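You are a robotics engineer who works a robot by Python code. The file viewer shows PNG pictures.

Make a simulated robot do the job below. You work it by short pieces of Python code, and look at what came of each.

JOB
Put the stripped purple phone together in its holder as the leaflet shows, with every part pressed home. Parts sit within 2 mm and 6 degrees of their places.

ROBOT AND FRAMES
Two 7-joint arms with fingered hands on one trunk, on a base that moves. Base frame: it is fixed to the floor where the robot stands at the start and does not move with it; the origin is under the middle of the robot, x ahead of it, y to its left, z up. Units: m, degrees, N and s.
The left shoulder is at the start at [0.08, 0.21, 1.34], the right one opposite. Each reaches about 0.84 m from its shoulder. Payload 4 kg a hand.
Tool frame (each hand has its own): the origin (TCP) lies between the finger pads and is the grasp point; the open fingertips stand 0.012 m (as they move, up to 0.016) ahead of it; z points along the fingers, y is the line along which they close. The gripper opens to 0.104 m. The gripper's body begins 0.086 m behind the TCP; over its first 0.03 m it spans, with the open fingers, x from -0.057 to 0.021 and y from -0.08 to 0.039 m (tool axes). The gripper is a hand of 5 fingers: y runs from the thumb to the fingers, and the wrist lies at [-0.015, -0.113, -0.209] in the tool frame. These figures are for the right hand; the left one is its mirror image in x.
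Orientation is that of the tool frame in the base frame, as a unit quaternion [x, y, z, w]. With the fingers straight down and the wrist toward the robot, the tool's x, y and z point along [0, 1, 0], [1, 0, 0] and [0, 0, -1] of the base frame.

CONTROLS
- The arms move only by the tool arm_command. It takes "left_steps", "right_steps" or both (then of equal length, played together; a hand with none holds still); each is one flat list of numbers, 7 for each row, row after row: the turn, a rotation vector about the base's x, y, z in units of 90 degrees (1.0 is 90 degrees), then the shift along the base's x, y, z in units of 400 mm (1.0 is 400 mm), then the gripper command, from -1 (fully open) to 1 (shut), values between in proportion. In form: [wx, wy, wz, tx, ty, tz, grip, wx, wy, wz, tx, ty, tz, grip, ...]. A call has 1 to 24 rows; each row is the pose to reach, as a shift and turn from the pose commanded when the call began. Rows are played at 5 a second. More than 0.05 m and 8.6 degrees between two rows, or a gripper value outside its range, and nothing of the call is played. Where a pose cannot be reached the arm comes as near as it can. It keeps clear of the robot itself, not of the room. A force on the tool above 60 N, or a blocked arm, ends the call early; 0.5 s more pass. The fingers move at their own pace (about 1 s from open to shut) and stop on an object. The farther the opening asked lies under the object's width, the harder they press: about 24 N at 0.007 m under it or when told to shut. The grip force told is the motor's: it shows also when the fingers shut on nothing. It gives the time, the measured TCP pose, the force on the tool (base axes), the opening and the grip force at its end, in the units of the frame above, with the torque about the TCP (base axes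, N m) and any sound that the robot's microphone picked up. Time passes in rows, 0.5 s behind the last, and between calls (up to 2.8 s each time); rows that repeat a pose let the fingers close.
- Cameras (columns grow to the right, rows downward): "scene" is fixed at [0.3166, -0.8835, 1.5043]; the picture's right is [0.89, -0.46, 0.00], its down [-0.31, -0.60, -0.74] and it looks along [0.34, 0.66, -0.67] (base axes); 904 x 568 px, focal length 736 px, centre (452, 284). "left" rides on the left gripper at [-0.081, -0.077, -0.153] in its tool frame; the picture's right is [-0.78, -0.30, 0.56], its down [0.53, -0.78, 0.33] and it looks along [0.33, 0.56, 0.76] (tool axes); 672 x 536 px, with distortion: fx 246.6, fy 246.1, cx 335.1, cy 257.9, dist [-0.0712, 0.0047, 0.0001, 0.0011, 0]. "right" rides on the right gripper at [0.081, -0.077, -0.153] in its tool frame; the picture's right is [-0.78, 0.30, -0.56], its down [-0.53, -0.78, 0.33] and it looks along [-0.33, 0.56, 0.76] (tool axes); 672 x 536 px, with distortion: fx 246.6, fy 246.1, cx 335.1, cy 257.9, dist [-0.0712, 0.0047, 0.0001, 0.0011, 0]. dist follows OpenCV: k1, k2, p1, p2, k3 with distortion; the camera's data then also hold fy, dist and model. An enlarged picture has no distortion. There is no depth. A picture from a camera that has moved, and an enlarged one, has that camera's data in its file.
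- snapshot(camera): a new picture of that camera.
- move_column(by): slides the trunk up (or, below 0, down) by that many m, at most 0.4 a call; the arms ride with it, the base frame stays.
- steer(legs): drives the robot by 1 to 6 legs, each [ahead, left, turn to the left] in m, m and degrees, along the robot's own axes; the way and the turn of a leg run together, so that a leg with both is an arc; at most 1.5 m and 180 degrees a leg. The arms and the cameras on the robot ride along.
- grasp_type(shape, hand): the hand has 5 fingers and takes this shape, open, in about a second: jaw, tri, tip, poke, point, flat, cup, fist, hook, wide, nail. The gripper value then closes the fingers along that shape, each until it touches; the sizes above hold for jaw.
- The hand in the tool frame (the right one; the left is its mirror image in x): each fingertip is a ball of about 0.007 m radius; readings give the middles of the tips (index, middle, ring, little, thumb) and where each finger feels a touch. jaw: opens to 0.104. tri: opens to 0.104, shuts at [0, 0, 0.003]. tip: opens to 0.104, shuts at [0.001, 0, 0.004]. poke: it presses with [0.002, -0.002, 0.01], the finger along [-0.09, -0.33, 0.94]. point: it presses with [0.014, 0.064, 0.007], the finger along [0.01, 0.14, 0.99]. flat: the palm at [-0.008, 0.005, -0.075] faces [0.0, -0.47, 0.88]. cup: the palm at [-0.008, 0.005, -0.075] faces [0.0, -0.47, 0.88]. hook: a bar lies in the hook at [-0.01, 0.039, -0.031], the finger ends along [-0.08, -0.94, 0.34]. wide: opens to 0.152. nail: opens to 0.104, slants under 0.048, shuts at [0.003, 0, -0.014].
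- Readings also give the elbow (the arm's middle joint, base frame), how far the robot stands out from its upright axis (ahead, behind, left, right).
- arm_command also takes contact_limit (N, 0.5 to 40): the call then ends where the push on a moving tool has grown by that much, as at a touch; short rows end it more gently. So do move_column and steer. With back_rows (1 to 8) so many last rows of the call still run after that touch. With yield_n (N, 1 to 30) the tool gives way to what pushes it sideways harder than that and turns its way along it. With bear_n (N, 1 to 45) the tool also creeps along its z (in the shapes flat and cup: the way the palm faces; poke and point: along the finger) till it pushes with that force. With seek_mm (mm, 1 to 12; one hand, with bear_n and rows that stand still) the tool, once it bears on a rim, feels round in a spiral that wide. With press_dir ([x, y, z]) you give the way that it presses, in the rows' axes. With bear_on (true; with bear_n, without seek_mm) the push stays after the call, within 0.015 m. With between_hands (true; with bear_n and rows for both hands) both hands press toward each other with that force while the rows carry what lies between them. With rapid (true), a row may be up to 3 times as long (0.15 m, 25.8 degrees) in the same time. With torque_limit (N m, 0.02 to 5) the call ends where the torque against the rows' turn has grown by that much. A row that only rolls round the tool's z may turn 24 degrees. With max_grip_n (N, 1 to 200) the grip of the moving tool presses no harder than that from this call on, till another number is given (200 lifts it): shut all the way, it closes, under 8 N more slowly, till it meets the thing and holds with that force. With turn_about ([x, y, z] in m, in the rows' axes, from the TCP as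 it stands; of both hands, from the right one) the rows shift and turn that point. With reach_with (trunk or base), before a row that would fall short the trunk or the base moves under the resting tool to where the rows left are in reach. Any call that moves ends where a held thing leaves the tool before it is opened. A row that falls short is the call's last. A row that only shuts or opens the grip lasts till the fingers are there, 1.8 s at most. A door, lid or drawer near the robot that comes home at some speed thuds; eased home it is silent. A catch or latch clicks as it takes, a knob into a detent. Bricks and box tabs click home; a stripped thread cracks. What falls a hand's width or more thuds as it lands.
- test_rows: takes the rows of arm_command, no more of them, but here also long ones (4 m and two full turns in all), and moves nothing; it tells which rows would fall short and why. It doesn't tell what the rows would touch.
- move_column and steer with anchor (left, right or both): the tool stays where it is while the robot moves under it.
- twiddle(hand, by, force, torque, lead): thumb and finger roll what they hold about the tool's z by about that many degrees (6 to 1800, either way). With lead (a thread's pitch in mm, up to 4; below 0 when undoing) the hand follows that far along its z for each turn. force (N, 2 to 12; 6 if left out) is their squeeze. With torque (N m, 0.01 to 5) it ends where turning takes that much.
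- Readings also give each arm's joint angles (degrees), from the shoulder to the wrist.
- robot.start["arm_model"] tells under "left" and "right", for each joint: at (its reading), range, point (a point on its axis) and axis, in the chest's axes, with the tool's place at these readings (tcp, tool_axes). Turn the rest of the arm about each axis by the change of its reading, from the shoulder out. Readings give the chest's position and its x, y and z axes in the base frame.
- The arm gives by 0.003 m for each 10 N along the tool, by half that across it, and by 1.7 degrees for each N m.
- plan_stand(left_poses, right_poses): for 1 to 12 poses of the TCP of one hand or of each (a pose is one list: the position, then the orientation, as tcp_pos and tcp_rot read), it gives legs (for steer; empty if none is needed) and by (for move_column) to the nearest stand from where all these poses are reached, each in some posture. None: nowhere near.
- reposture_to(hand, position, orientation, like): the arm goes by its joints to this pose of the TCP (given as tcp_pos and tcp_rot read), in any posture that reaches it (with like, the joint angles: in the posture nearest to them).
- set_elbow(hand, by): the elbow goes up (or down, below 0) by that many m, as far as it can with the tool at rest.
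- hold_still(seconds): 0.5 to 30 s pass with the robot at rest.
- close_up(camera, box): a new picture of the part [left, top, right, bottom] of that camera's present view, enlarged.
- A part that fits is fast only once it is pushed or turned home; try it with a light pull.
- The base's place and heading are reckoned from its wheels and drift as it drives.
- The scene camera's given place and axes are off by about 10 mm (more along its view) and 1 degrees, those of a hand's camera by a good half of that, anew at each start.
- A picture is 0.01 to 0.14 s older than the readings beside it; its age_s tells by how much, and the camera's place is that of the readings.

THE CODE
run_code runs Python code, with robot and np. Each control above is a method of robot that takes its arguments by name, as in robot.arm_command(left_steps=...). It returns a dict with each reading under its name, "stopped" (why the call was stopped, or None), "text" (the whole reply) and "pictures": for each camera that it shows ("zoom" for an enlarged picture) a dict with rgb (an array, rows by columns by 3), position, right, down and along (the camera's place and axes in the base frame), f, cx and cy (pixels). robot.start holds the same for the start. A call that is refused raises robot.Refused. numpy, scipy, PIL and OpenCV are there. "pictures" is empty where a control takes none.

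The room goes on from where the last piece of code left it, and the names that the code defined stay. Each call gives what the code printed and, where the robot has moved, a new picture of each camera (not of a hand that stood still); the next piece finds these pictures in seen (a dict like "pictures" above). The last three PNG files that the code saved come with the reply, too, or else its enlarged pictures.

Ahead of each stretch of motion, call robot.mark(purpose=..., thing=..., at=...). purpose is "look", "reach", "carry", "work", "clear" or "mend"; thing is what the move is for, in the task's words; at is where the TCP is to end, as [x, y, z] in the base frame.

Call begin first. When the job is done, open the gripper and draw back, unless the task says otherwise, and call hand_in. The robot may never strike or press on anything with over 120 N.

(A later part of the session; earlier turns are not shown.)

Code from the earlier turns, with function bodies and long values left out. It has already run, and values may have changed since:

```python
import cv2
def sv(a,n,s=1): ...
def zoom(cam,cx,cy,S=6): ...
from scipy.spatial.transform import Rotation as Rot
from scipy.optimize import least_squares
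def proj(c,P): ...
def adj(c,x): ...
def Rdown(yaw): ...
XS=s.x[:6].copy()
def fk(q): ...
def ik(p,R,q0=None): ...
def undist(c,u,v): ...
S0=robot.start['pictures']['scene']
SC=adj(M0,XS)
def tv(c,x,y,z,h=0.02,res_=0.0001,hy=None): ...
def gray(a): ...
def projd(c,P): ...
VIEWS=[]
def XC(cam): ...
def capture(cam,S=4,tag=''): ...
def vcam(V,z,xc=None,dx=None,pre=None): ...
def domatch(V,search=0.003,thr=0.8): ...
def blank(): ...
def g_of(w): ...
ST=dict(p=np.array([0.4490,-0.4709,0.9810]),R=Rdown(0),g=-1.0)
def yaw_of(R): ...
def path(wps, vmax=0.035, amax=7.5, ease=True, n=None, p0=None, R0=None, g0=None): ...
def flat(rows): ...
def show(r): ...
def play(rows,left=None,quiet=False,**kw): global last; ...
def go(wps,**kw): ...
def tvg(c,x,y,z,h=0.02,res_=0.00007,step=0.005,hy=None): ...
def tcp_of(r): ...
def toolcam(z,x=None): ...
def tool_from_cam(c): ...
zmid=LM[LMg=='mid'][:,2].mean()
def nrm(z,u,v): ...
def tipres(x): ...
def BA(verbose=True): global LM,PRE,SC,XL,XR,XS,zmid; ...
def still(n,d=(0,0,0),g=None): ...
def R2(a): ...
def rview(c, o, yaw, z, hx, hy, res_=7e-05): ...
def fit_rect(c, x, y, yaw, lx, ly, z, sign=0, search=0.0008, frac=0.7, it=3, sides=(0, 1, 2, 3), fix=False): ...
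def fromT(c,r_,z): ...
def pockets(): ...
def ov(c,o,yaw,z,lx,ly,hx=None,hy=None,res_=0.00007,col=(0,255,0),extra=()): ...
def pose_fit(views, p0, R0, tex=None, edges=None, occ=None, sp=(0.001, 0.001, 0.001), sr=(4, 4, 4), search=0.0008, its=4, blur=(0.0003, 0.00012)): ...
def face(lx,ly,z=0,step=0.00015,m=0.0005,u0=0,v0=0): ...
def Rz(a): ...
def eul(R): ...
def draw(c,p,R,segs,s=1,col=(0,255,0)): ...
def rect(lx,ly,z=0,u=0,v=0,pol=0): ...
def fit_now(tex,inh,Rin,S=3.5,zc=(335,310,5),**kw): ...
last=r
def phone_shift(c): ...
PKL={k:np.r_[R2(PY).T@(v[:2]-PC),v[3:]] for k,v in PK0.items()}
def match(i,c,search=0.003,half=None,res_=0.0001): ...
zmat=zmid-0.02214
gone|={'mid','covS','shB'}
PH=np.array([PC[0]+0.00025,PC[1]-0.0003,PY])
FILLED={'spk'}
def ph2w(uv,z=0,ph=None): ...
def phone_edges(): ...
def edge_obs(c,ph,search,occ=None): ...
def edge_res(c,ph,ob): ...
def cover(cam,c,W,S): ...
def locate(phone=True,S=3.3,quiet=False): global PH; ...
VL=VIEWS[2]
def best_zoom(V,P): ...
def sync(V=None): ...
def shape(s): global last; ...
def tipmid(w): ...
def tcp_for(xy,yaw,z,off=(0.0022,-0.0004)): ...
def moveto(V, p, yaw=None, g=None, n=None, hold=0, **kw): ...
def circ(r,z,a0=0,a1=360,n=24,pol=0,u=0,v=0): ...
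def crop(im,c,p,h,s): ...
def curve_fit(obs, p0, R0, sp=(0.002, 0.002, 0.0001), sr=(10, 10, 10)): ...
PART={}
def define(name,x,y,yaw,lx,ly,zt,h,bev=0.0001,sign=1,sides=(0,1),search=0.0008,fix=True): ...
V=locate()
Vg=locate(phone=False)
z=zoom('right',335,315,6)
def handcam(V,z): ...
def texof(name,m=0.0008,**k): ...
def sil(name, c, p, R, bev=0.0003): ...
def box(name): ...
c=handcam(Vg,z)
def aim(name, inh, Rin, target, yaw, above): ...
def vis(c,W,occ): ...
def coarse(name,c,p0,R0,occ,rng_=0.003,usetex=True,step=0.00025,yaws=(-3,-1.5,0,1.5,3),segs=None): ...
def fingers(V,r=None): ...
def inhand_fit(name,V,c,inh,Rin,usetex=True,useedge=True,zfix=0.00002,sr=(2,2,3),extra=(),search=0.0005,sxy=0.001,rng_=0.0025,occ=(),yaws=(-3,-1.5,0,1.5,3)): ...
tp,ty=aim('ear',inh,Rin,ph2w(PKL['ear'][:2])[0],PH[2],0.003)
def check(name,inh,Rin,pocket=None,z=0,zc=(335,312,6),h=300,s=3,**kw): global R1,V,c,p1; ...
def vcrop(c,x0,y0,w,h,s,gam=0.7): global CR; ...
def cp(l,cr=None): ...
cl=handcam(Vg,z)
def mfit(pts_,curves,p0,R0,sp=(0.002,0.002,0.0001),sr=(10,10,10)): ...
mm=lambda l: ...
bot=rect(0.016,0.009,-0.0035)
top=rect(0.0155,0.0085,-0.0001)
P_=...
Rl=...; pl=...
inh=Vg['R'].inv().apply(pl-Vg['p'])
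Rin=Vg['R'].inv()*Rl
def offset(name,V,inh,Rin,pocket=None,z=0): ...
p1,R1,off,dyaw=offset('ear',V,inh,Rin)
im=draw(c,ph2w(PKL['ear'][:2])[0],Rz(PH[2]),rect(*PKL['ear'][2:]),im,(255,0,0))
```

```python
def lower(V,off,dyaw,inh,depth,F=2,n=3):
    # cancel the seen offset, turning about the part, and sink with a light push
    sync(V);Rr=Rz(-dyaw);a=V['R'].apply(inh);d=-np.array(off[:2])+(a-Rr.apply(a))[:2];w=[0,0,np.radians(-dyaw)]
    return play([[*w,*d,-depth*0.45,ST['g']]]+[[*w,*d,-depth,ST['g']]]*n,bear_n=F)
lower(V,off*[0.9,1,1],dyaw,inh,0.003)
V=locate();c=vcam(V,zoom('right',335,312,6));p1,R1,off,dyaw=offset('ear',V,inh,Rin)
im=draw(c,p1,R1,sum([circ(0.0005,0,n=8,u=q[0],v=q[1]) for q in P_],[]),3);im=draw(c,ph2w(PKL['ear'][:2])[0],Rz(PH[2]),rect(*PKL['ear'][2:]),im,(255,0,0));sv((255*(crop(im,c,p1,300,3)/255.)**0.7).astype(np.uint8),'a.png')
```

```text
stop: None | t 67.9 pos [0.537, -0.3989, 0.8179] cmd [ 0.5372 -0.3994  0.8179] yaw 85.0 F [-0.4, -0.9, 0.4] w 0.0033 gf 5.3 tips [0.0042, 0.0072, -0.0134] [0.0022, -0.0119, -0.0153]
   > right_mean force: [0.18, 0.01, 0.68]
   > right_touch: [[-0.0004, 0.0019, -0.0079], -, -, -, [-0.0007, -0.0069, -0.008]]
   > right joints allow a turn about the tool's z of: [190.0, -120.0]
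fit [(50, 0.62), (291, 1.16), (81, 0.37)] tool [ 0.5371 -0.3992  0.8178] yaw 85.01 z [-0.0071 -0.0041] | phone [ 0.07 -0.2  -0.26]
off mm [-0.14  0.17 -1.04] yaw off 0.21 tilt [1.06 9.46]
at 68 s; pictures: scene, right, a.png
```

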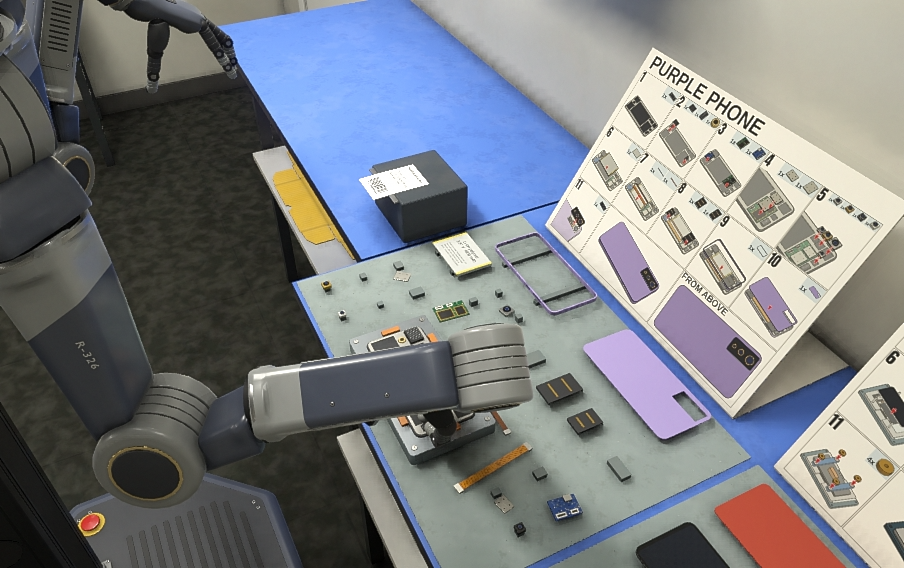

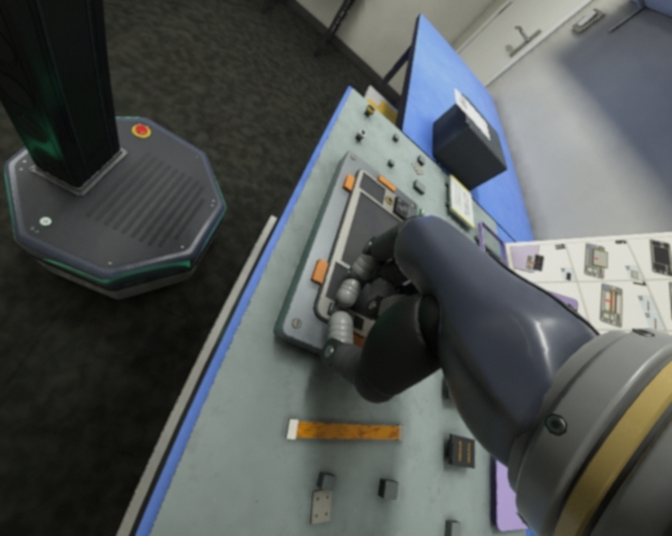

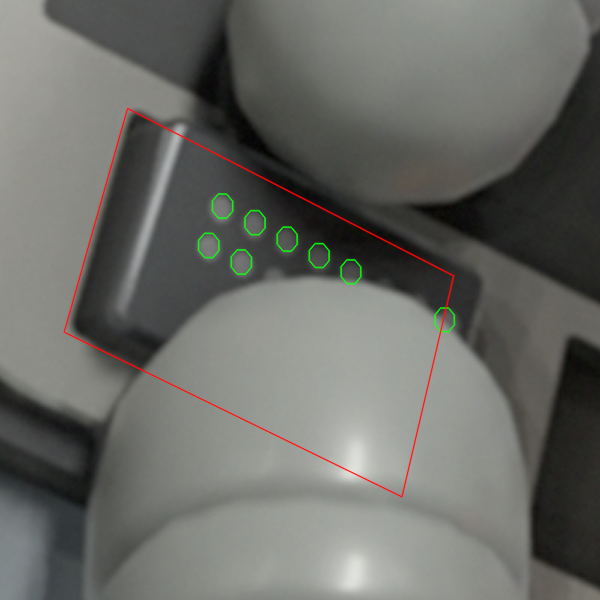

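```python
g=g_of(0.011)
robot.mark(purpose='work',thing='earpiece',at=[0.537,-0.402,0.837])
play([[0,0,0,0,0,0.0003,g],[0,0,0,0,0,0.001,g],[0,0,0,0,0,0.007,g],[0,0,0,0,-0.001,0.018,g],[0,0,0,0,-0.003,0.027,g]],quiet=True)
shape('poke');FILLED.add('ear')
V=locate();c=vcam(V,zoom('right',320,320,5));tg=ph2w(PKL['ear'][:2])[0]
sv(ov(c,tg,PH[2],zmid+0.0025,0.0152,0.0082,0.016,0.016,0.00005),'a.png')
POKE=(0.0030,0.0002)
def press(xy,ztop,F=20,yaw=None,clear=0.008,n=6,via=True):
    yaw=yaw_of(ST['R']) if yaw is None else yaw;p=tcp_for(xy,yaw,ztop+0.0102+0.002,POKE);zc=max(ST['p'][2],p[2]+clear)
    far=np.linalg.norm(p[:2]-ST['p'][:2])>0.006
    go(([(np.r_[ST['p'][:2],zc],None,None)] if zc>ST['p'][2]+0.001 else [])+([(np.r_[p[:2],max(p[2]+clear*0.7,min(zc,p[2]+clear))],yaw,None)] if far else [])+[(p,yaw,None)],vmax=0.022,quiet=True)
    p0=ST['p'].copy();r=play(still(n,(0,0,-0.002)),bear_n=F,press_dir=[0,0,-1])
    ST['p']=np.r_[p0[:2],r['right_tcp_pos'][2]-0.00048*r['right_wrist_force'][2]];return r
```

```text
fit [(82, 0.32), (326, 0.98), (97, 0.35)] tool [ 0.5368 -0.4029  0.8434] yaw 85.01 z [-0.0069 -0.0035] | phone [ 0.08 -0.15 -0.24]
at 71 s; pictures: scene, right, a.png
```

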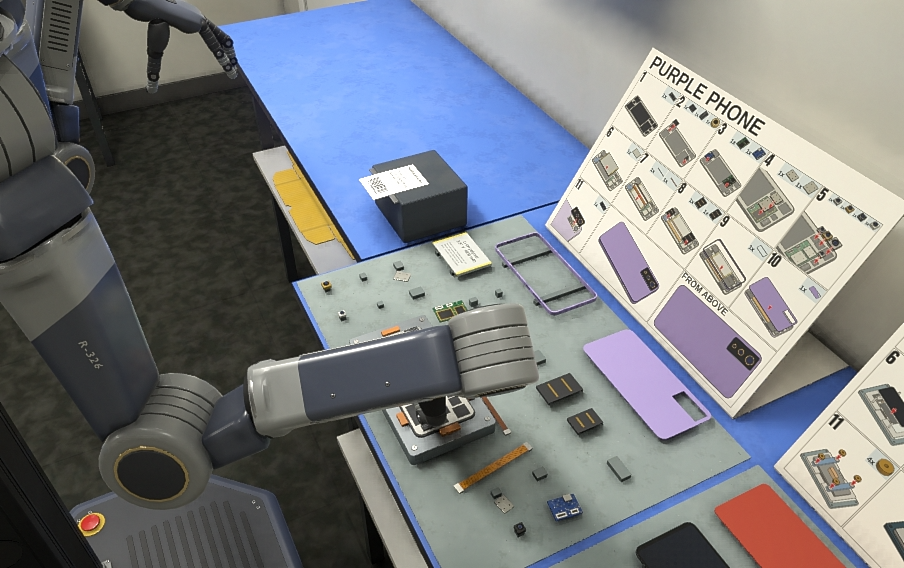

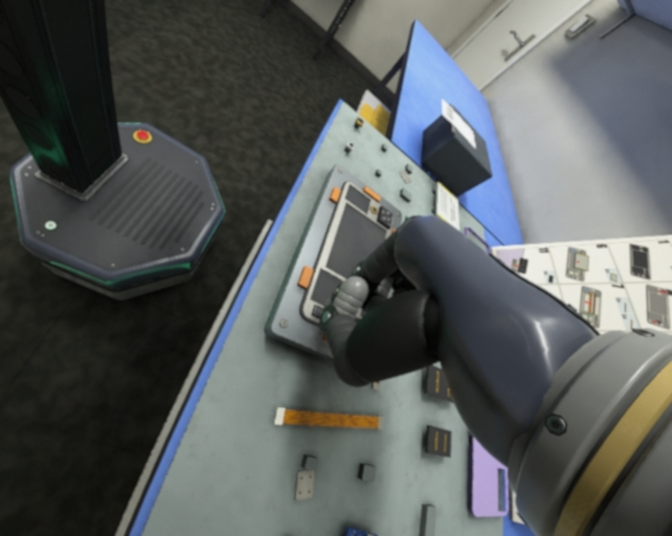

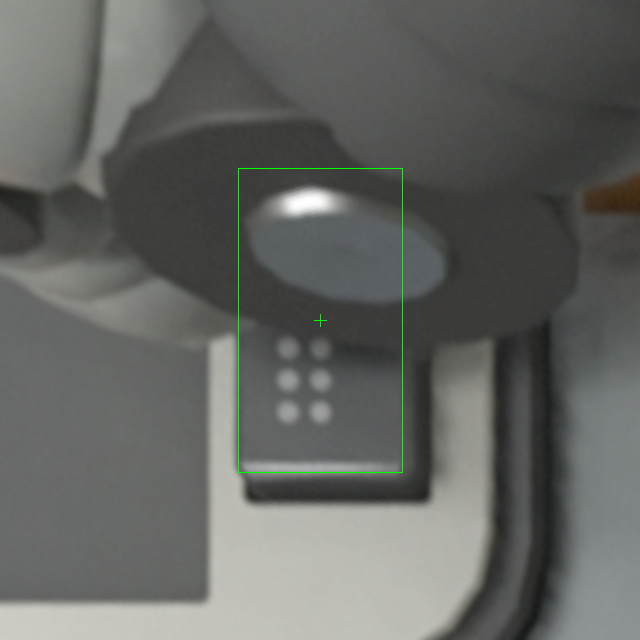

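```python
sync(V)
press(ph2w(PKL['ear'][:2])[0],zmid+0.0025)
tg=ph2w(PKL['vib'][:2])[0]
robot.mark(purpose='work',thing='vibration motor',at=list(tcp_for(tg,85,0.8365,POKE)))
press(tg,zmid+0.0015,clear=0.012)
cs=adj(zoom('scene',412,380,4.6),XS);sv(cs['rgb'],'a.png')
m=fromT(411,549,zmat+0.0012)
sv(np.hstack([tvg(SC,m[0],m[1],zmat+0.0012,0.028,0.00008,hy=0.022),tvg(best_zoom(VL,m),m[0],m[1],zmat+0.0012,0.028,0.00008,hy=0.022)]),'b.png')
```

```text
stop: None | t 74.0 pos [0.5385, -0.4013, 0.8358] cmd [ 0.5374 -0.4028  0.8358] yaw 85.1 F [-0.3, 1.8, 20.0] w 0.0 gf 0.0 tips [0.0027, -0.0024, 0.0018] [0.0054, -0.0035, -0.0409]
   > right_mean force: [0.69, 2.36, 19.98]
   > right_touch: [[0.005, 0.002, 0.0102], -, -, -, -]
   > right joints allow a turn about the tool's z of: [180.0, -120.0]
stop: None | t 78.2 pos [0.5655, -0.2642, 0.8353] cmd [ 0.5669 -0.2659  0.8353] yaw 85.1 F [-0.5, 0.8, 19.4] w 0.0 gf 0.1 tips [0.0033, -0.002, 0.0016] [0.0054, -0.0035, -0.0409]
   > right_mean force: [-0.46, 2.27, 19.35]
   > right_touch: [[0.0047, 0.0021, 0.0098], -, -, -, -]
   > right joints allow a turn about the tool's z of: [160.0, -140.0]
at 78 s; pictures: scene, right, a.png, b.png
```

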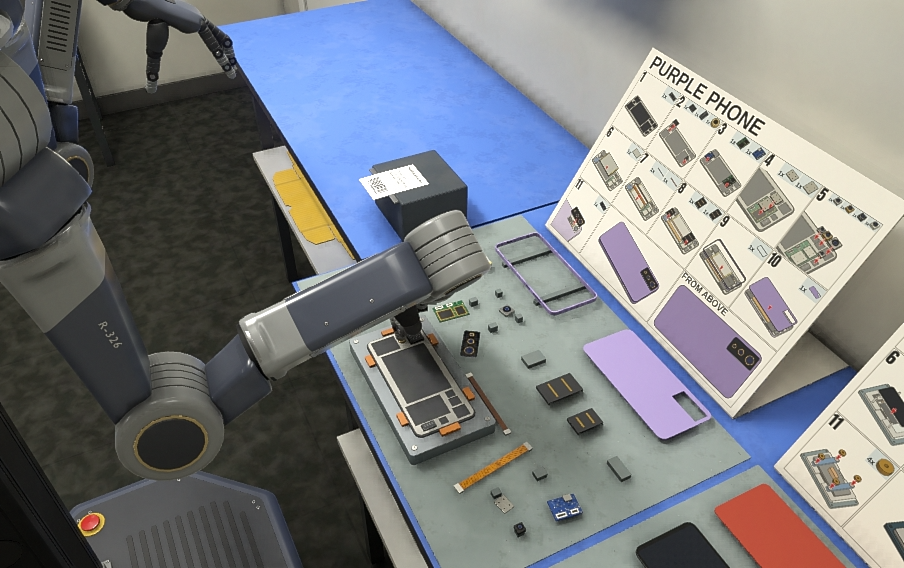

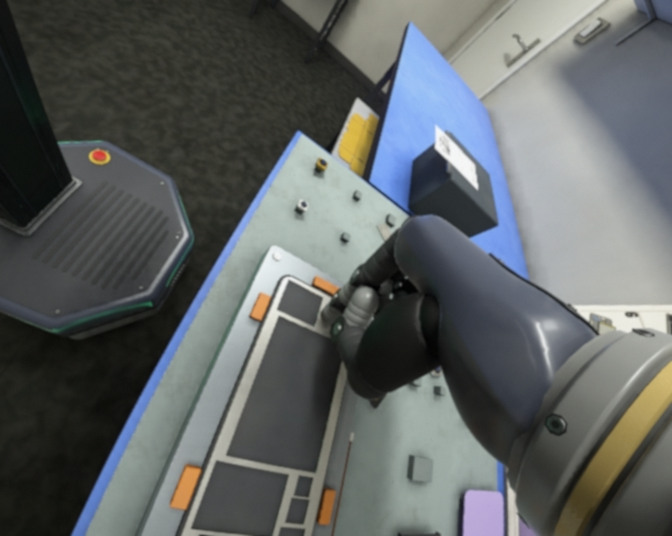

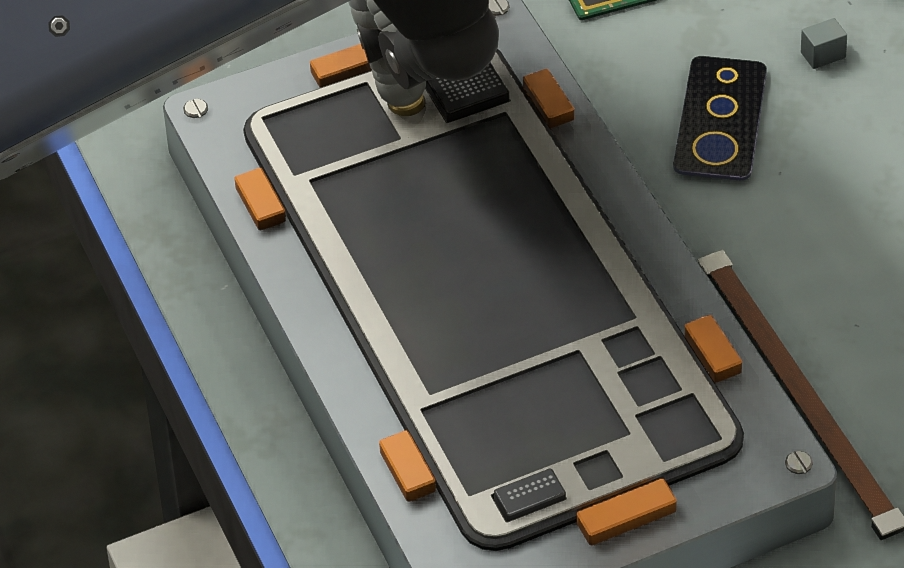

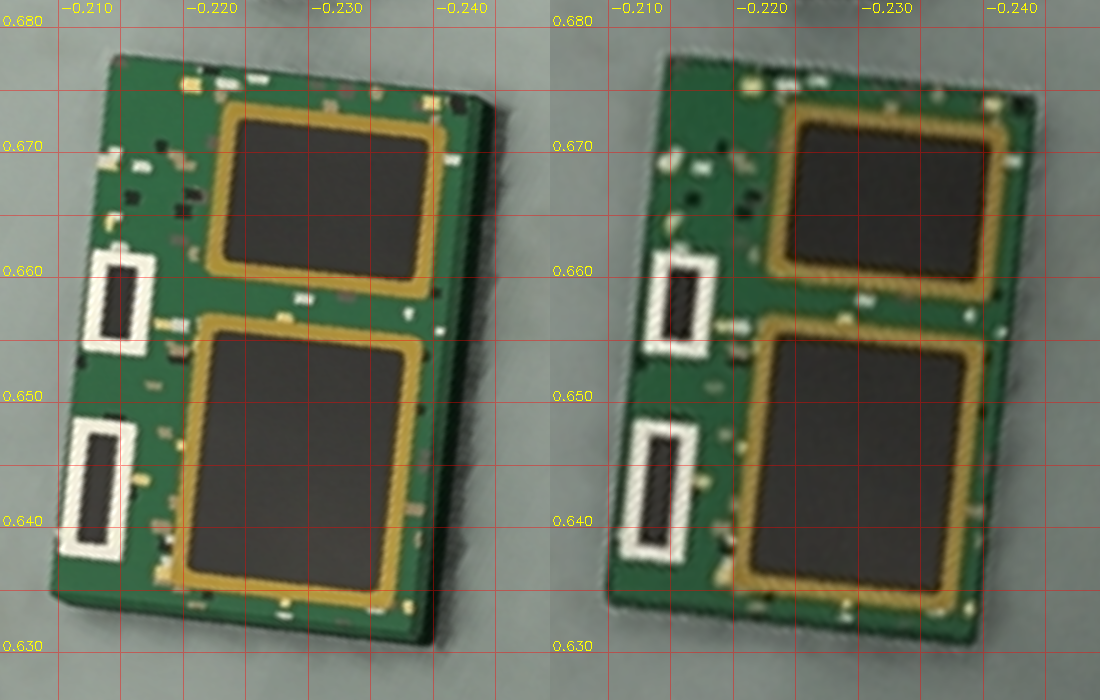

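```python
m=fromT(411,549,zmat+0.0021)
Bd=define('main',m[0],m[1],-6.5,0.044,0.030,zmat+0.0021,0.002,sign=0,search=0.001)
def foot(xy,yaw,w,z,h=0.05,res_=0.00012,c=None):
    im=np.ascontiguousarray(tv(c or SC,xy[0],xy[1],z,h,res_));px=lambda q:(int((xy[1]+h-q[1])/res_),int((xy[0]+h-q[0])/res_));d=R2(yaw)@[1,0]
    for s_,r_,L in((1,0.007,0.0145),(-1,0.008,0.023)):
        for k in (0,1): cv2.circle(im,px(np.array(xy[:2])+d*s_*(w/2+0.0075+k*L)),int((r_+0.001*k)/res_),(255,0,0) if k==0 else (255,255,0),1)
    return im
gx=Bd['p'][:2]+R2(Bd['yaw'])@[0.0065,0]
sv(np.hstack([ov(SC,Bd['p'],Bd['yaw'],Bd['p'][2],0.044,0.030,0.03,0.022,0.000072),foot(gx,Bd['yaw']+90,0.033,zmat+0.002)]),'a.png')
```

```text
main [ 653.93 -229.06   -6.42   43.8    29.8 ] 0.020
at 78 s; pictures: a.png
```

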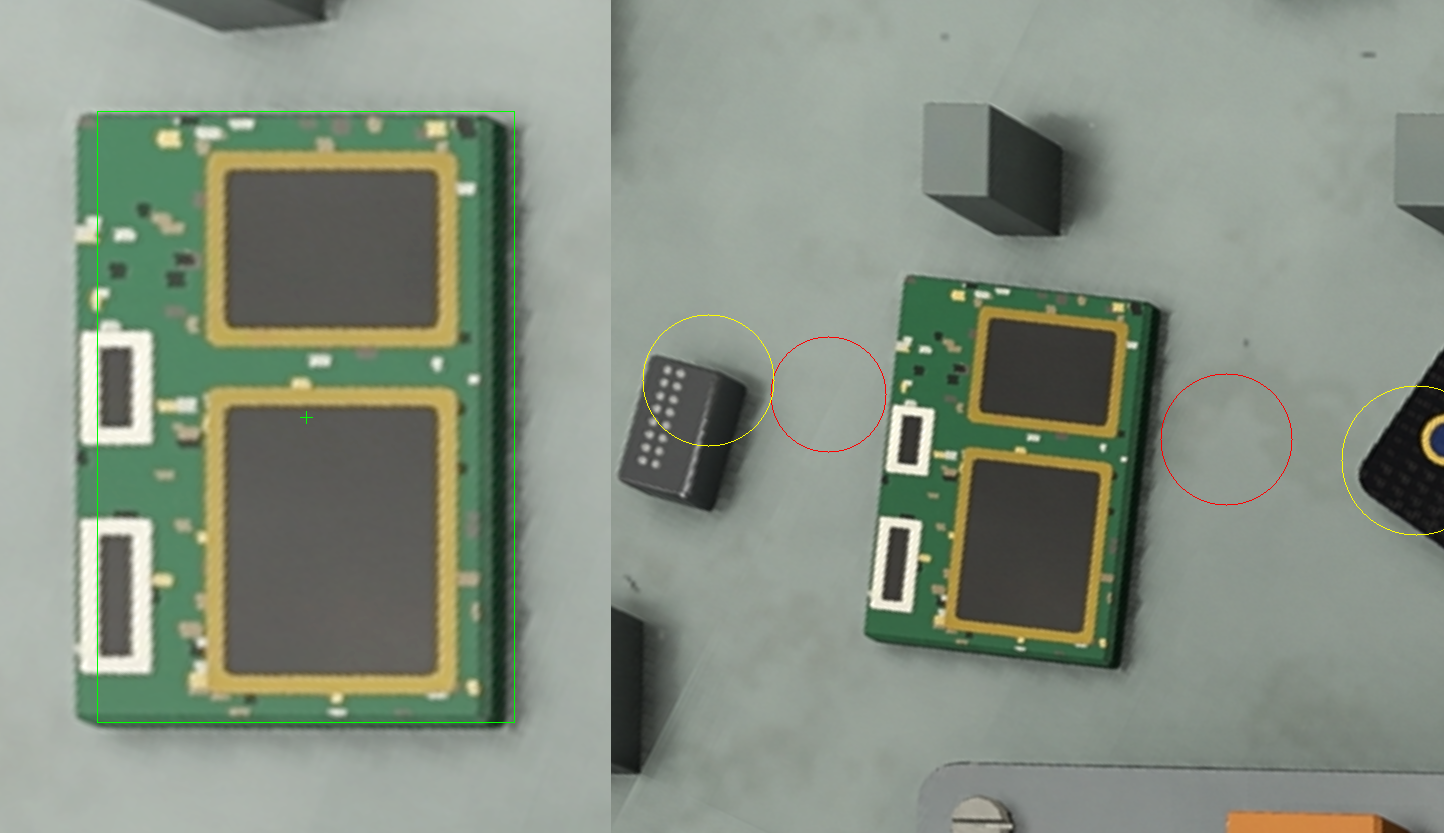

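```python
Bd=define('main',Bd['p'][0]+0.00015,Bd['p'][1]+0.0014,-6.42,0.044,0.030,zmat+0.0021,0.002,bev=0.00015,sign=0,search=0.0006)
gx=Bd['p'][:2]+R2(Bd['yaw'])@[0.0065,0];yb=Bd['yaw']+90
robot.mark(purpose='reach',thing='main board',at=list(tcp_for(gx,yb,zmat-0.0075)))
go([(np.r_[ST['p'][:2],0.848],None,None),(tcp_for(gx,yb,0.848),yb,None)],vmax=0.025)
shape('nail');sync()
go([(tcp_for(gx,yb,0.835),None,g_of(0.034)),(tcp_for(gx,yb,zmat-0.002),None,g_of(0.034))],n=7)
V=locate();c=vcam(V,zoom('right',335,315,3.5))
sv(ov(c,Bd['p'],Bd['yaw'],Bd['p'][2],0.044,0.030,0.03,0.035,0.0001),'a.png')
```

```text
main [ 654.16 -227.57   -5.71   43.7    29.7 ] 0.093
stop: None | t 80.1 pos [0.6609, -0.2279, 0.8504] cmd [ 0.6629 -0.228   0.848 ] yaw 84.3 F [1.0, 0.5, 0.2] w 0.0 gf 0.0 tips [0.0036, 0.0002, 0.0027] [0.0054, -0.0035, -0.0409]
   > right joints allow a turn about the tool's z of: [250.0, -100.0]
stop: None | t 83.0 pos [0.6639, -0.228, 0.7988] cmd [ 0.6629 -0.228   0.8006] yaw 84.3 F [0.1, -0.6, 0.3] w 0.0326 gf 0.1 tips [0.0013, 0.0221, -0.014] [0.0007, -0.0244, -0.0151]
   > right joints allow a turn about the tool's z of: [230.0, -60.0]
fit [(48, 0.17), (123, 0.22), (335, 0.26)] tool [ 0.6641 -0.2282  0.7993] yaw 84.22 z [-0.0033 -0.0035] | phone [ 0.1  -0.28 -0.25]
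at 83 s; pictures: scene, right, a.png
```

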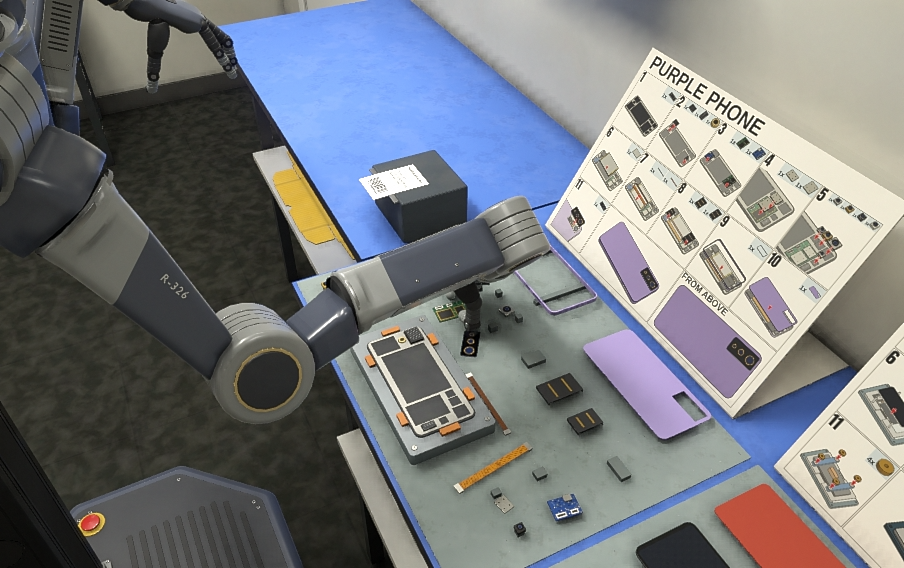

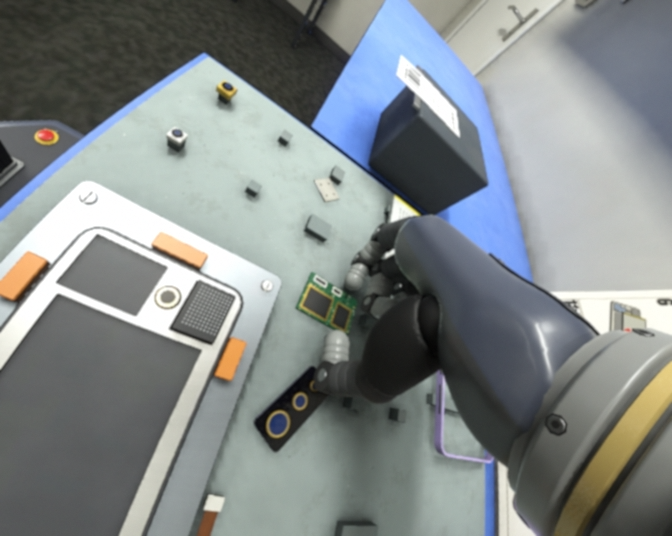

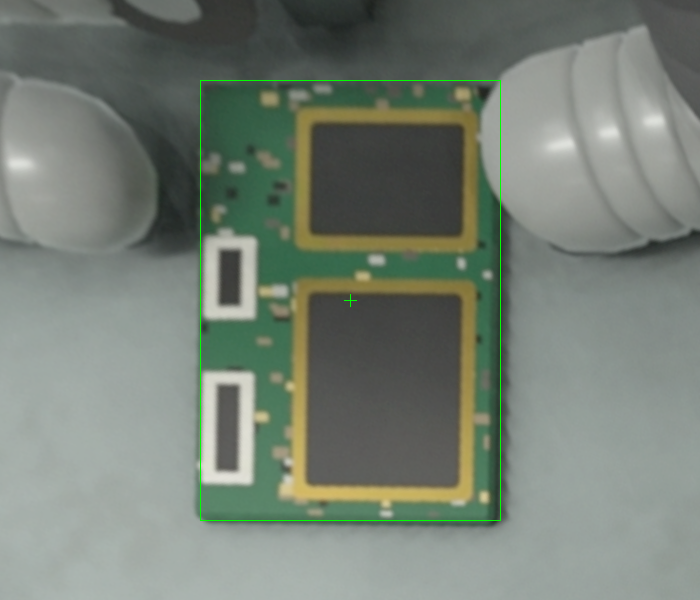

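```python
Bd['yaw']=-6.42;Bd['p'][:2]=[0.65419,-0.22743];gx=Bd['p'][:2]+R2(Bd['yaw'])@[0.0065,0];yb=Bd['yaw']+90
moveto(V,tcp_for(gx,yb,zmat-0.0068,(0.0022,-0.0008)),yaw=yb,n=2,hold=1)
play(still(1,g=1),max_grip_n=5)
gone.add('main')
Vg=locate(phone=False);zg=zoom('right',330,310,4)
robot.mark(purpose='carry',thing='main board',at=[0.553,-0.381,0.818])
play([[0,0,0,0,0,0.008*k,1] for k in (0.4,1.2,2.2,3.2,4.0)])
z=zoom('right',330,310,4)
sv(np.hstack([zg['rgb'][100:420,130:500],z['rgb'][100:420,130:500]]),'a.png',1.6)
```

```text
stop: None | t 83.8 pos [0.6628, -0.2271, 0.7955] cmd [ 0.6629 -0.2276  0.7958] yaw 83.7 F [0.2, -0.5, 0.2] w 0.0342 gf 0.0 tips [0.0018, 0.0243, -0.014] [0.0007, -0.0244, -0.0151]
   > right joints allow a turn about the tool's z of: [220.0, -60.0]
stop: None | t 84.9 pos [0.6628, -0.2272, 0.7958] cmd [ 0.6629 -0.2276  0.7958] yaw 83.7 F [0.5, 0.1, 0.6] w 0.0241 gf 5.3 tips [0.0017, 0.019, -0.0132] [0.0024, -0.0209, -0.0143]
   > right_mean force: [-0.06, -0.18, 0.15]
   > right_touch: [[-0.0021, 0.0135, -0.0082], -, -, -, [0.0001, -0.0167, -0.0077]]
   > right joints allow a turn about the tool's z of: [220.0, -60.0]
fit [(44, 0.19)] tool [ 0.6629 -0.2277  0.7963] yaw 83.73 z [-0.0045 -0.0028] | phone [ 0.1  -0.28 -0.25]
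stop: None | t 86.3 pos [0.6627, -0.2288, 0.8283] cmd [ 0.6629 -0.2276  0.8278] yaw 83.7 F [-0.6, 0.9, -0.6] w 0.0241 gf 5.1 tips [0.0017, 0.019, -0.0132] [0.0025, -0.0213, -0.0139]
   > right_touch: [[-0.0018, 0.0135, -0.0084], -, -, -, [-0.0009, -0.0159, -0.0069]]
   > right joints allow a turn about the tool's z of: [240.0, -90.0]
at 86 s; pictures: scene, right, a.png
```

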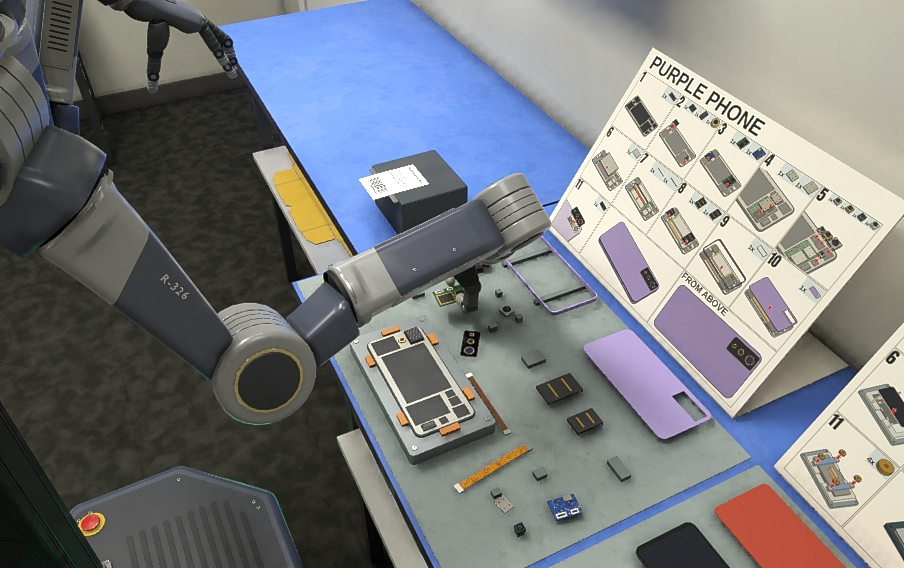

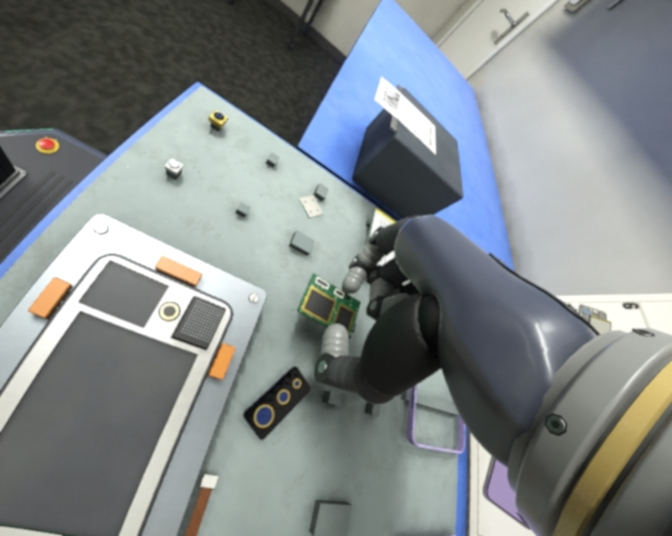

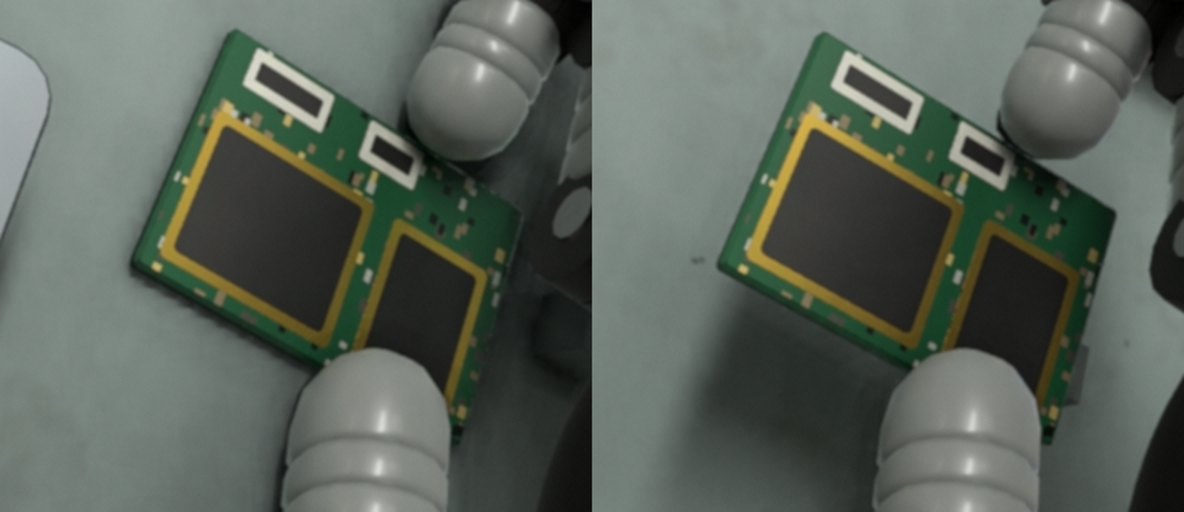

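```python
def texof(name,m=0.0008,**k):
    P=PART[name];k.setdefault('step',max(0.00015,np.sqrt(P['lx']*P['ly']/20000)));return (face(P['lx'],P['ly'],m=m,**k),P.get('cam',SC),P['p'],Rz(P['yaw']))
Rin0=Vg['R'].inv()*Rz(Bd['yaw']);inh0=Vg['R'].inv().apply(Bd['p']-Vg['p']);print(inh0)
c=handcam(Vg,zg);_=inhand_fit('main',Vg,c,inh0,Rin0,useedge=False,rng_=0.0015,yaws=(-1,0,1))
c=handcam(Vg,z);p1,R1,inh,Rin=inhand_fit('main',Vg,c,_[2],Rin0,useedge=False,rng_=0.001,yaws=(-1,0,1),sr=(4,4,4))
_=inhand_fit('main',Vg,c,inh,Rin,useedge=False,rng_=0,zfix=0.002)
V=locate();c=vcam(V,z);cs=adj(zoom('scene',450,297,6),XS);p1=V['p']+V['R'].apply(inh);R1=V['R']*Rin
def rview3(c,p,R,hx,hy,res_=0.00007):
    us=hx-np.arange(int(round(2*hx/res_)))*res_;vs=hy-np.arange(int(round(2*hy/res_)))*res_;U,Vv=np.meshgrid(us,vs,indexing='ij')
    uv=proj(c,p+R.apply(np.c_[U.ravel(),Vv.ravel(),np.zeros(U.size)])).astype(np.float32)
    return cv2.remap(c['rgb'],uv[:,0].reshape(U.shape),uv[:,1].reshape(U.shape),cv2.INTER_CUBIC)
sv(np.hstack([rview3(cc,p1,R1,0.024,0.017) for cc in (c,cs)]+[rview3(SC,Bd['p'],Rz(Bd['yaw']),0.024,0.017)]),'a.png')
```

```text
[ 0.0088 -0.0007 -0.0084]
coarse [ 1.72 -0.25 -1.    0.  ]
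[(('tex', 0, 16682), 0.16)]
main in hand [ 8.95 -1.92 -8.37] ypr [-6.67 -0.01 -0.1 ]
coarse [ 1.7  -0.25 -0.25  0.  ]
[(('tex', 0, 16644), 0.21)]
main in hand [ 9.17 -2.2  -8.34] ypr [-6.57 -1.39  0.24]
[(('tex', 0, 16656), 0.21)]
main in hand [ 8.98 -1.99 -7.93] ypr [-6.63 -1.65  0.39]
fit [(46, 0.3), (229, 0.28), (335, 0.25)] tool [ 0.6631 -0.2282  0.8282] yaw 83.66 z [-0.0029 -0.0037] | phone [ 0.1  -0.27 -0.25]
at 86 s; pictures: a.png
```

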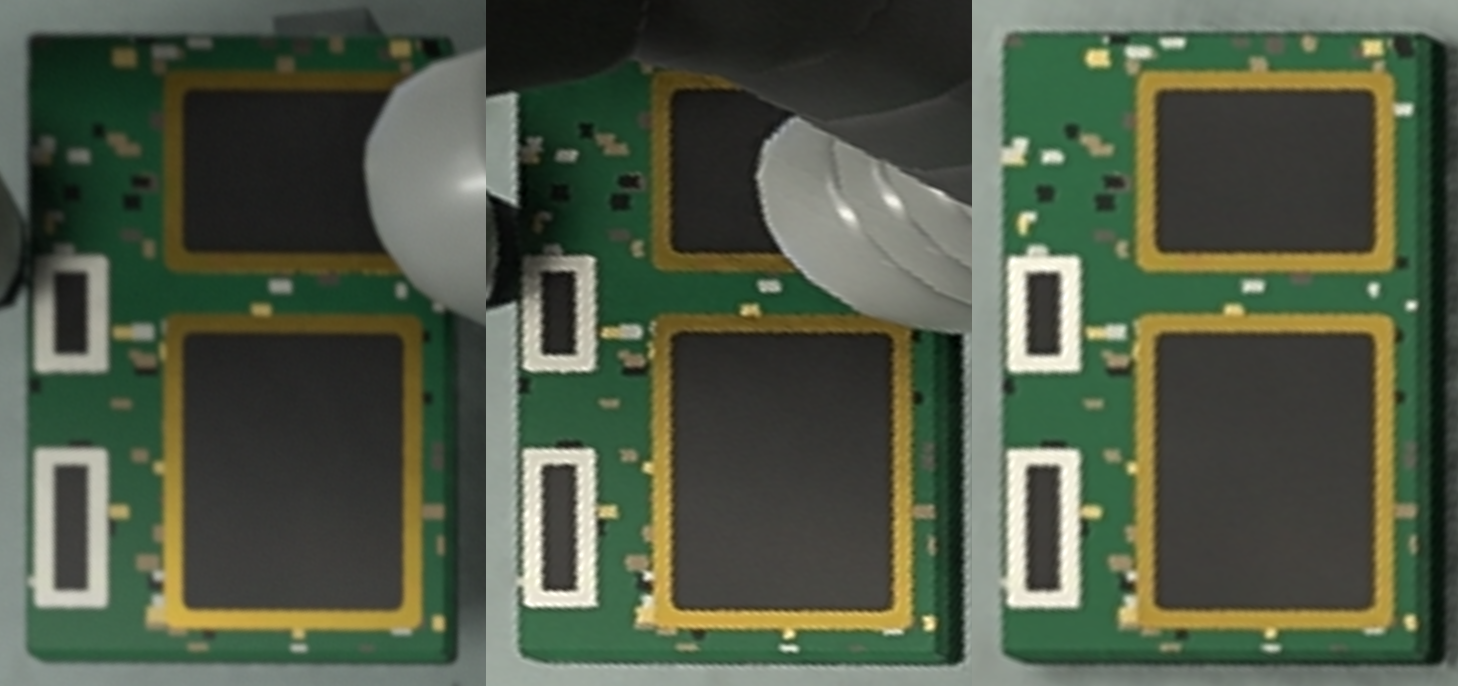

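```python
Bd['p'][:2]+=R2(Bd['yaw'])@[0.0001,0.00025];Bd['lx']=0.0436;Bd['ly']=0.0296
_,_,inh,Rin=inhand_fit('main',V,c,[0.0089,-0.0018,-0.0080],Rin,useedge=False,rng_=0)
tp,ty=aim('main',inh,Rin,ph2w(PKL['main'][:2])[0],PH[2],0.003);print(tp,ty);sync(V)
go([(np.r_[0.648,-0.25,0.841],None,1),(np.r_[tp[:2]+[0.008,0.012],0.839],ty,1),(np.r_[tp[:2],0.830],None,1),(tp,None,1)],vmax=0.028)
inh,Rin,off,dyaw=check('main',inh,Rin,zc=(325,305,4),useedge=False,rng_=0,s=2,h=330)
```

```text
[(('tex', 0, 16750), 0.19)]
main in hand [ 8.9  -1.79 -8.  ] ypr [-6.63 -1.65  0.44]
[ 0.5528 -0.3794  0.8218] 88.7810185760087
stop: None | t 88.8 pos [0.5521, -0.3771, 0.8206] cmd [ 0.5528 -0.3794  0.8218] yaw 89.0 F [0.1, 0.2, 0.3] w 0.0241 gf 5.2 tips [0.0017, 0.019, -0.0132] [0.0025, -0.0213, -0.0139]
   > right_touch: [[-0.001, 0.0134, -0.0083], -, -, -, [-0.0014, -0.0158, -0.0066]]
   > right joints allow a turn about the tool's z of: [190.0, -120.0]
fit [(52, 0.5), (305, 0.85), (74, 0.56)] tool [ 0.5525 -0.3779  0.8212] yaw 89.04 z [-0.0046 -0.0053] | phone [ 0.1  -0.3  -0.25]
[(('tex', 0, 16763), 0.19)]
main in hand [ 8.97 -1.93 -7.99] ypr [-1.3  -2.76  0.41]
off mm [-0.28  1.37  2.42] yaw off 0.23
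at 89 s; pictures: scene, right, a.png
```

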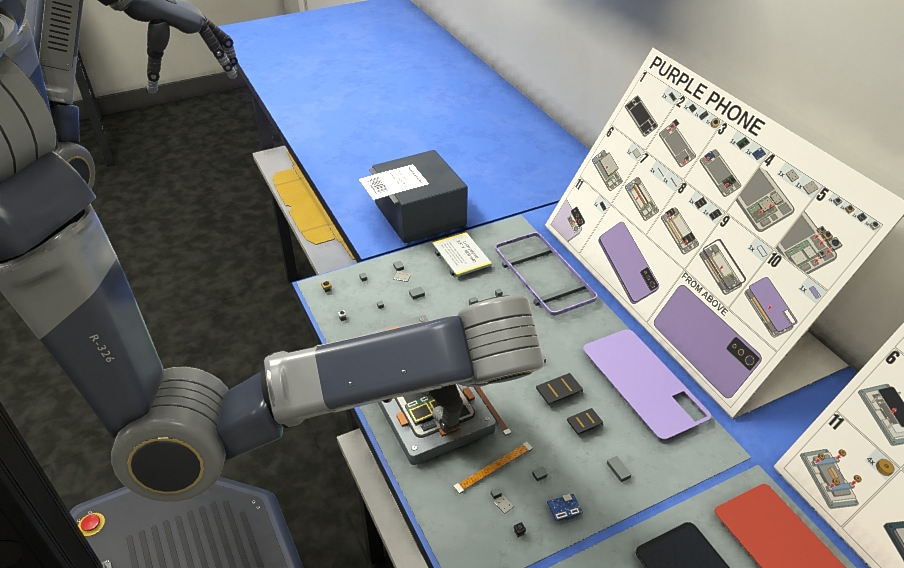

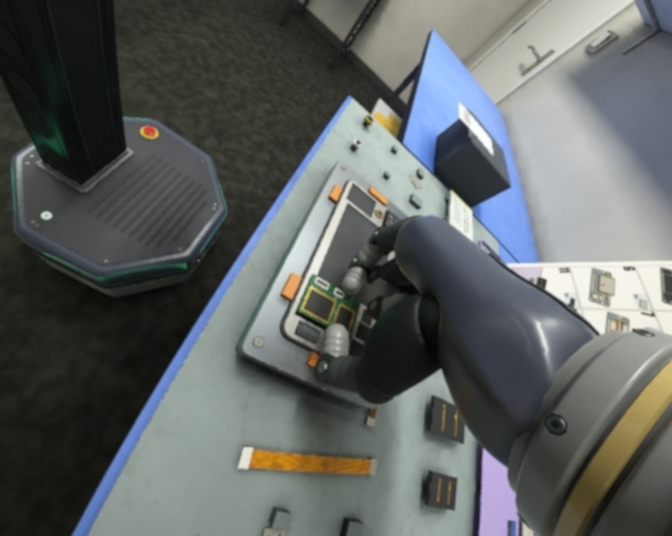

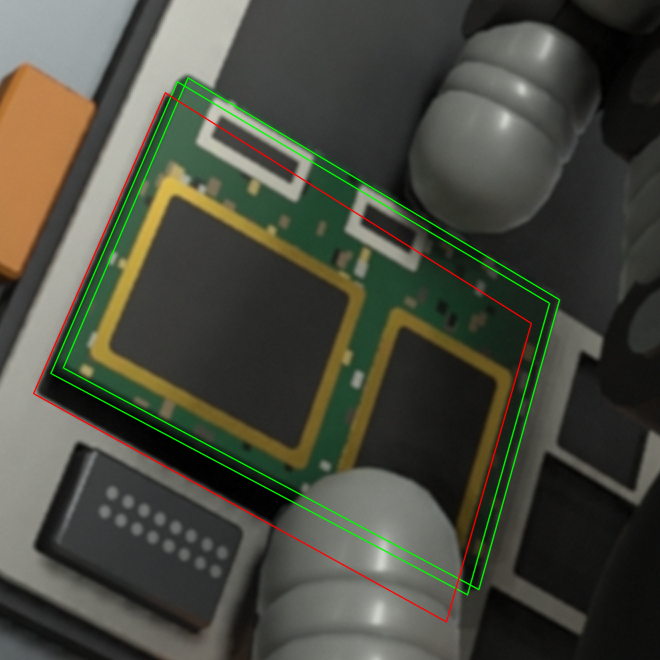

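```python
lower(V,off,dyaw,inh,0.002)
inh,Rin,off,dyaw=check('main',inh,Rin,zc=(325,305,4),useedge=False,rng_=0.001,yaws=(0,),sr=(4,4,4),s=2,h=330)
```

```text
stop: None | t 89.9 pos [0.5533, -0.3789, 0.8184] cmd [ 0.5528 -0.3793  0.8184] yaw 89.0 F [-0.3, -1.1, 3.3] w 0.0241 gf 5.2 tips [0.0016, 0.019, -0.0139] [0.0025, -0.0213, -0.0139]
   > right_mean force: [-0.45, -0.53, 1.18]
   > right_touch: [[-0.0011, 0.0145, -0.0083], -, -, -, [-0.0007, -0.0161, -0.0068]]
   > right joints allow a turn about the tool's z of: [190.0, -120.0]
fit [(54, 0.51), (319, 0.79), (72, 0.36)] tool [ 0.5531 -0.379   0.8175] yaw 88.84 z [-0.0028 -0.002 ] | phone [-0.03 -0.06 -0.33]
coarse [1.16 0.25 0.75 0.  ]
[(('tex', 0, 16688), 0.18)]
main in hand [ 8.49 -1.5  -8.05] ypr [-1.57  1.73  1.74]
off mm [ 0.77  0.47 -1.24] yaw off 0.04
at 90 s; pictures: scene, right, a.png
```

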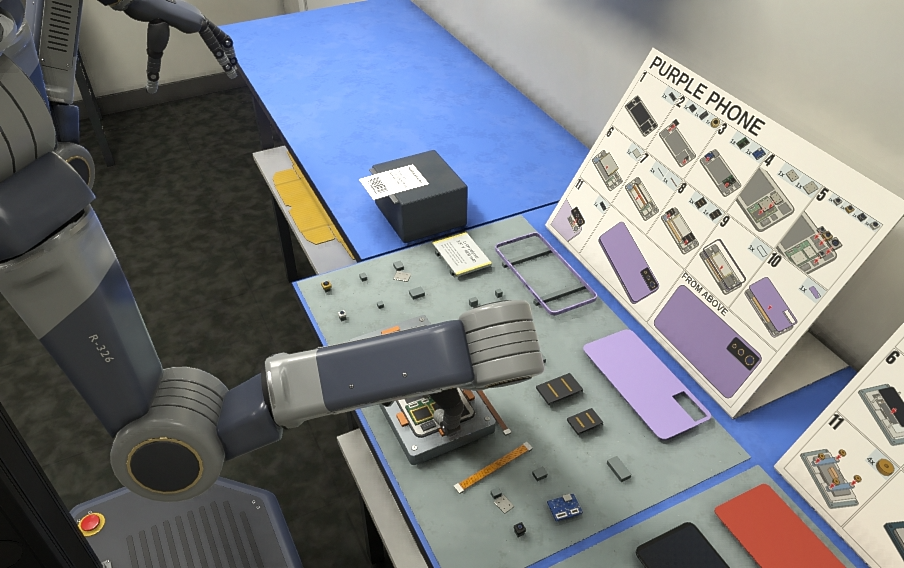

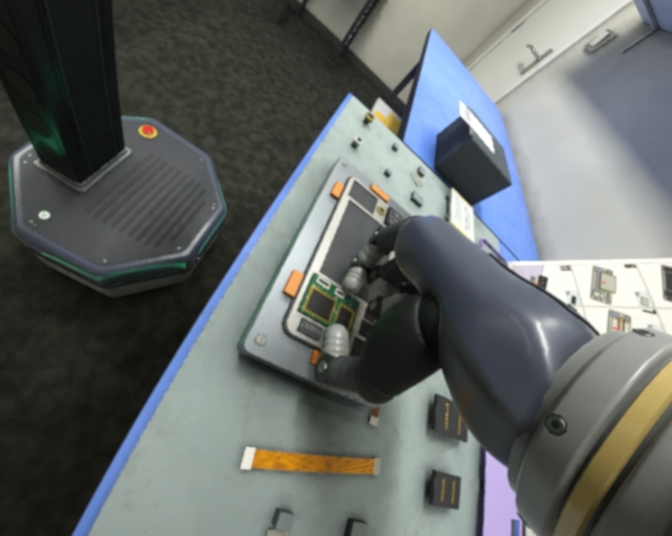

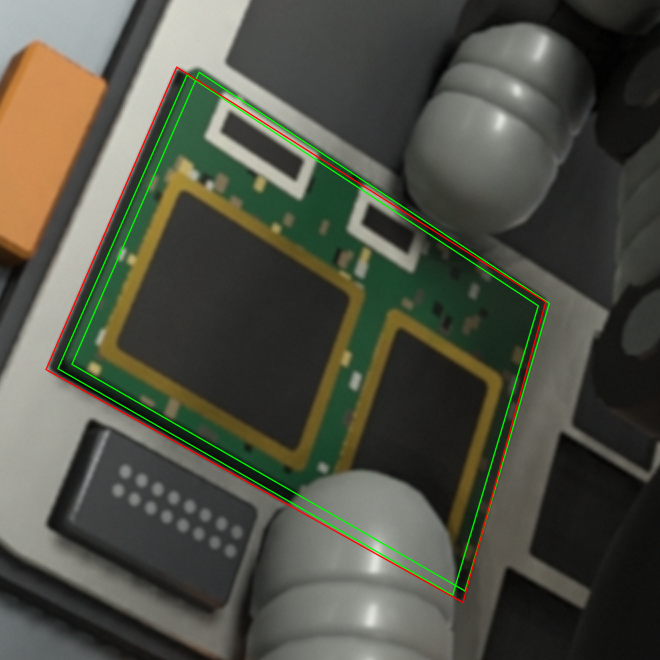

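```python
def release(w,up=0.012):
    g=g_of(w);play([[0,0,0,0,0,0.0002,g],[0,0,0,0,0,0.0008,g],[0,0,0,0,0,up*0.5,g],[0,0,0,0,0,up,g]],quiet=True)
robot.mark(purpose='clear',thing='main board',at=[0.553,-0.379,0.83])
release(0.032,0.012);FILLED.add('main')
def seated(name,ztop,pocket=None,zc=(325,320,4),scene=True,yaw0=0,**kw):
    global V,c,cs
    V=locate();c=vcam(V,zoom('right',*zc));tg=ph2w(PKL[pocket or name][:2],ztop)[0];u=proj(adj(S0,XS),tg)[0];cs=adj(zoom('scene',*u,6),XS);P=PART[name]
    inh=V['R'].inv().apply(tg-V['p']);p,R,_,_=inhand_fit(name,V,c,inh,V['R'].inv()*Rz(PH[2]+yaw0),**dict(dict(useedge=False,rng_=0.002,sr=(3,3,3)),**kw))
    print('top off mm (at the nominal height)',np.round((p-tg)*1000,2),'yaw off %.2f'%(eul(R)[0]-PH[2]-yaw0),'tilt',eul(R)[1:])
    res_=max(0.00005,P['lx']/500,P['ly']/500);sv(np.hstack([ov(cc,tg,PH[2],tg[2],P['lx'],P['ly'],res_=res_) for cc in (c,cs)]),'a.png')
seated('main',0.0006)
zs_=zmid-0.0128;m=fromT(1237,623,zs_)
sv(np.hstack([tvg(SC,m[0],m[1],zs_,0.026,0.00008,hy=0.026),tvg(best_zoom(VIEWS[3],m),m[0],m[1],zs_,0.026,0.00008,hy=0.026)]),'b.png');print(m)
chest=np.array(last['chest position'])
for yw in (82,-98,-8): print(yw,ik(np.array([m[0],m[1],0.805])-chest,Rdown(yw).as_matrix(),[30,20,0,80,20,-70,-20]))
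```

```text
fit [(58, 0.36), (275, 0.72), (63, 0.38)] tool [ 0.5537 -0.3785  0.8278] yaw 88.86 z [-0.0036 -0.0025] | phone [-0.02 -0.12 -0.38]
coarse [1.76 0.75 0.5  0.  ]
[(('tex', 0, 16759), 0.15)]
main in hand [ 9.27 -2.27  2.09] ypr [-1.56 -0.25  0.32]
top off mm (at the nominal height) [0.64 0.16 0.39] yaw off 0.09 tilt [-0.25  0.32]
[ 0.6192 -0.5541  0.812 ]
82 (array([  49.4456,   63.006 ,  -59.6185,   15.8523,   86.459 ,  -90.647 , -122.198 ]), np.float64(0.006031664695304658), np.float64(13.852267487290511))
-98 (array([ -7.4132,  35.1592,  45.4258,  65.2182, -58.365 , -76.5795,  68.7879]), np.float64(0.006663737414031701), np.float64(38.420526085840265))
-8 (array([ 39.7117,  20.5979,   1.193 ,  77.1296,  20.3574, -66.9378, -35.767 ]), np.float64(0.0005522581571684377), np.float64(48.06215474886325))
at 92 s; pictures: scene, right, a.png, b.png
```

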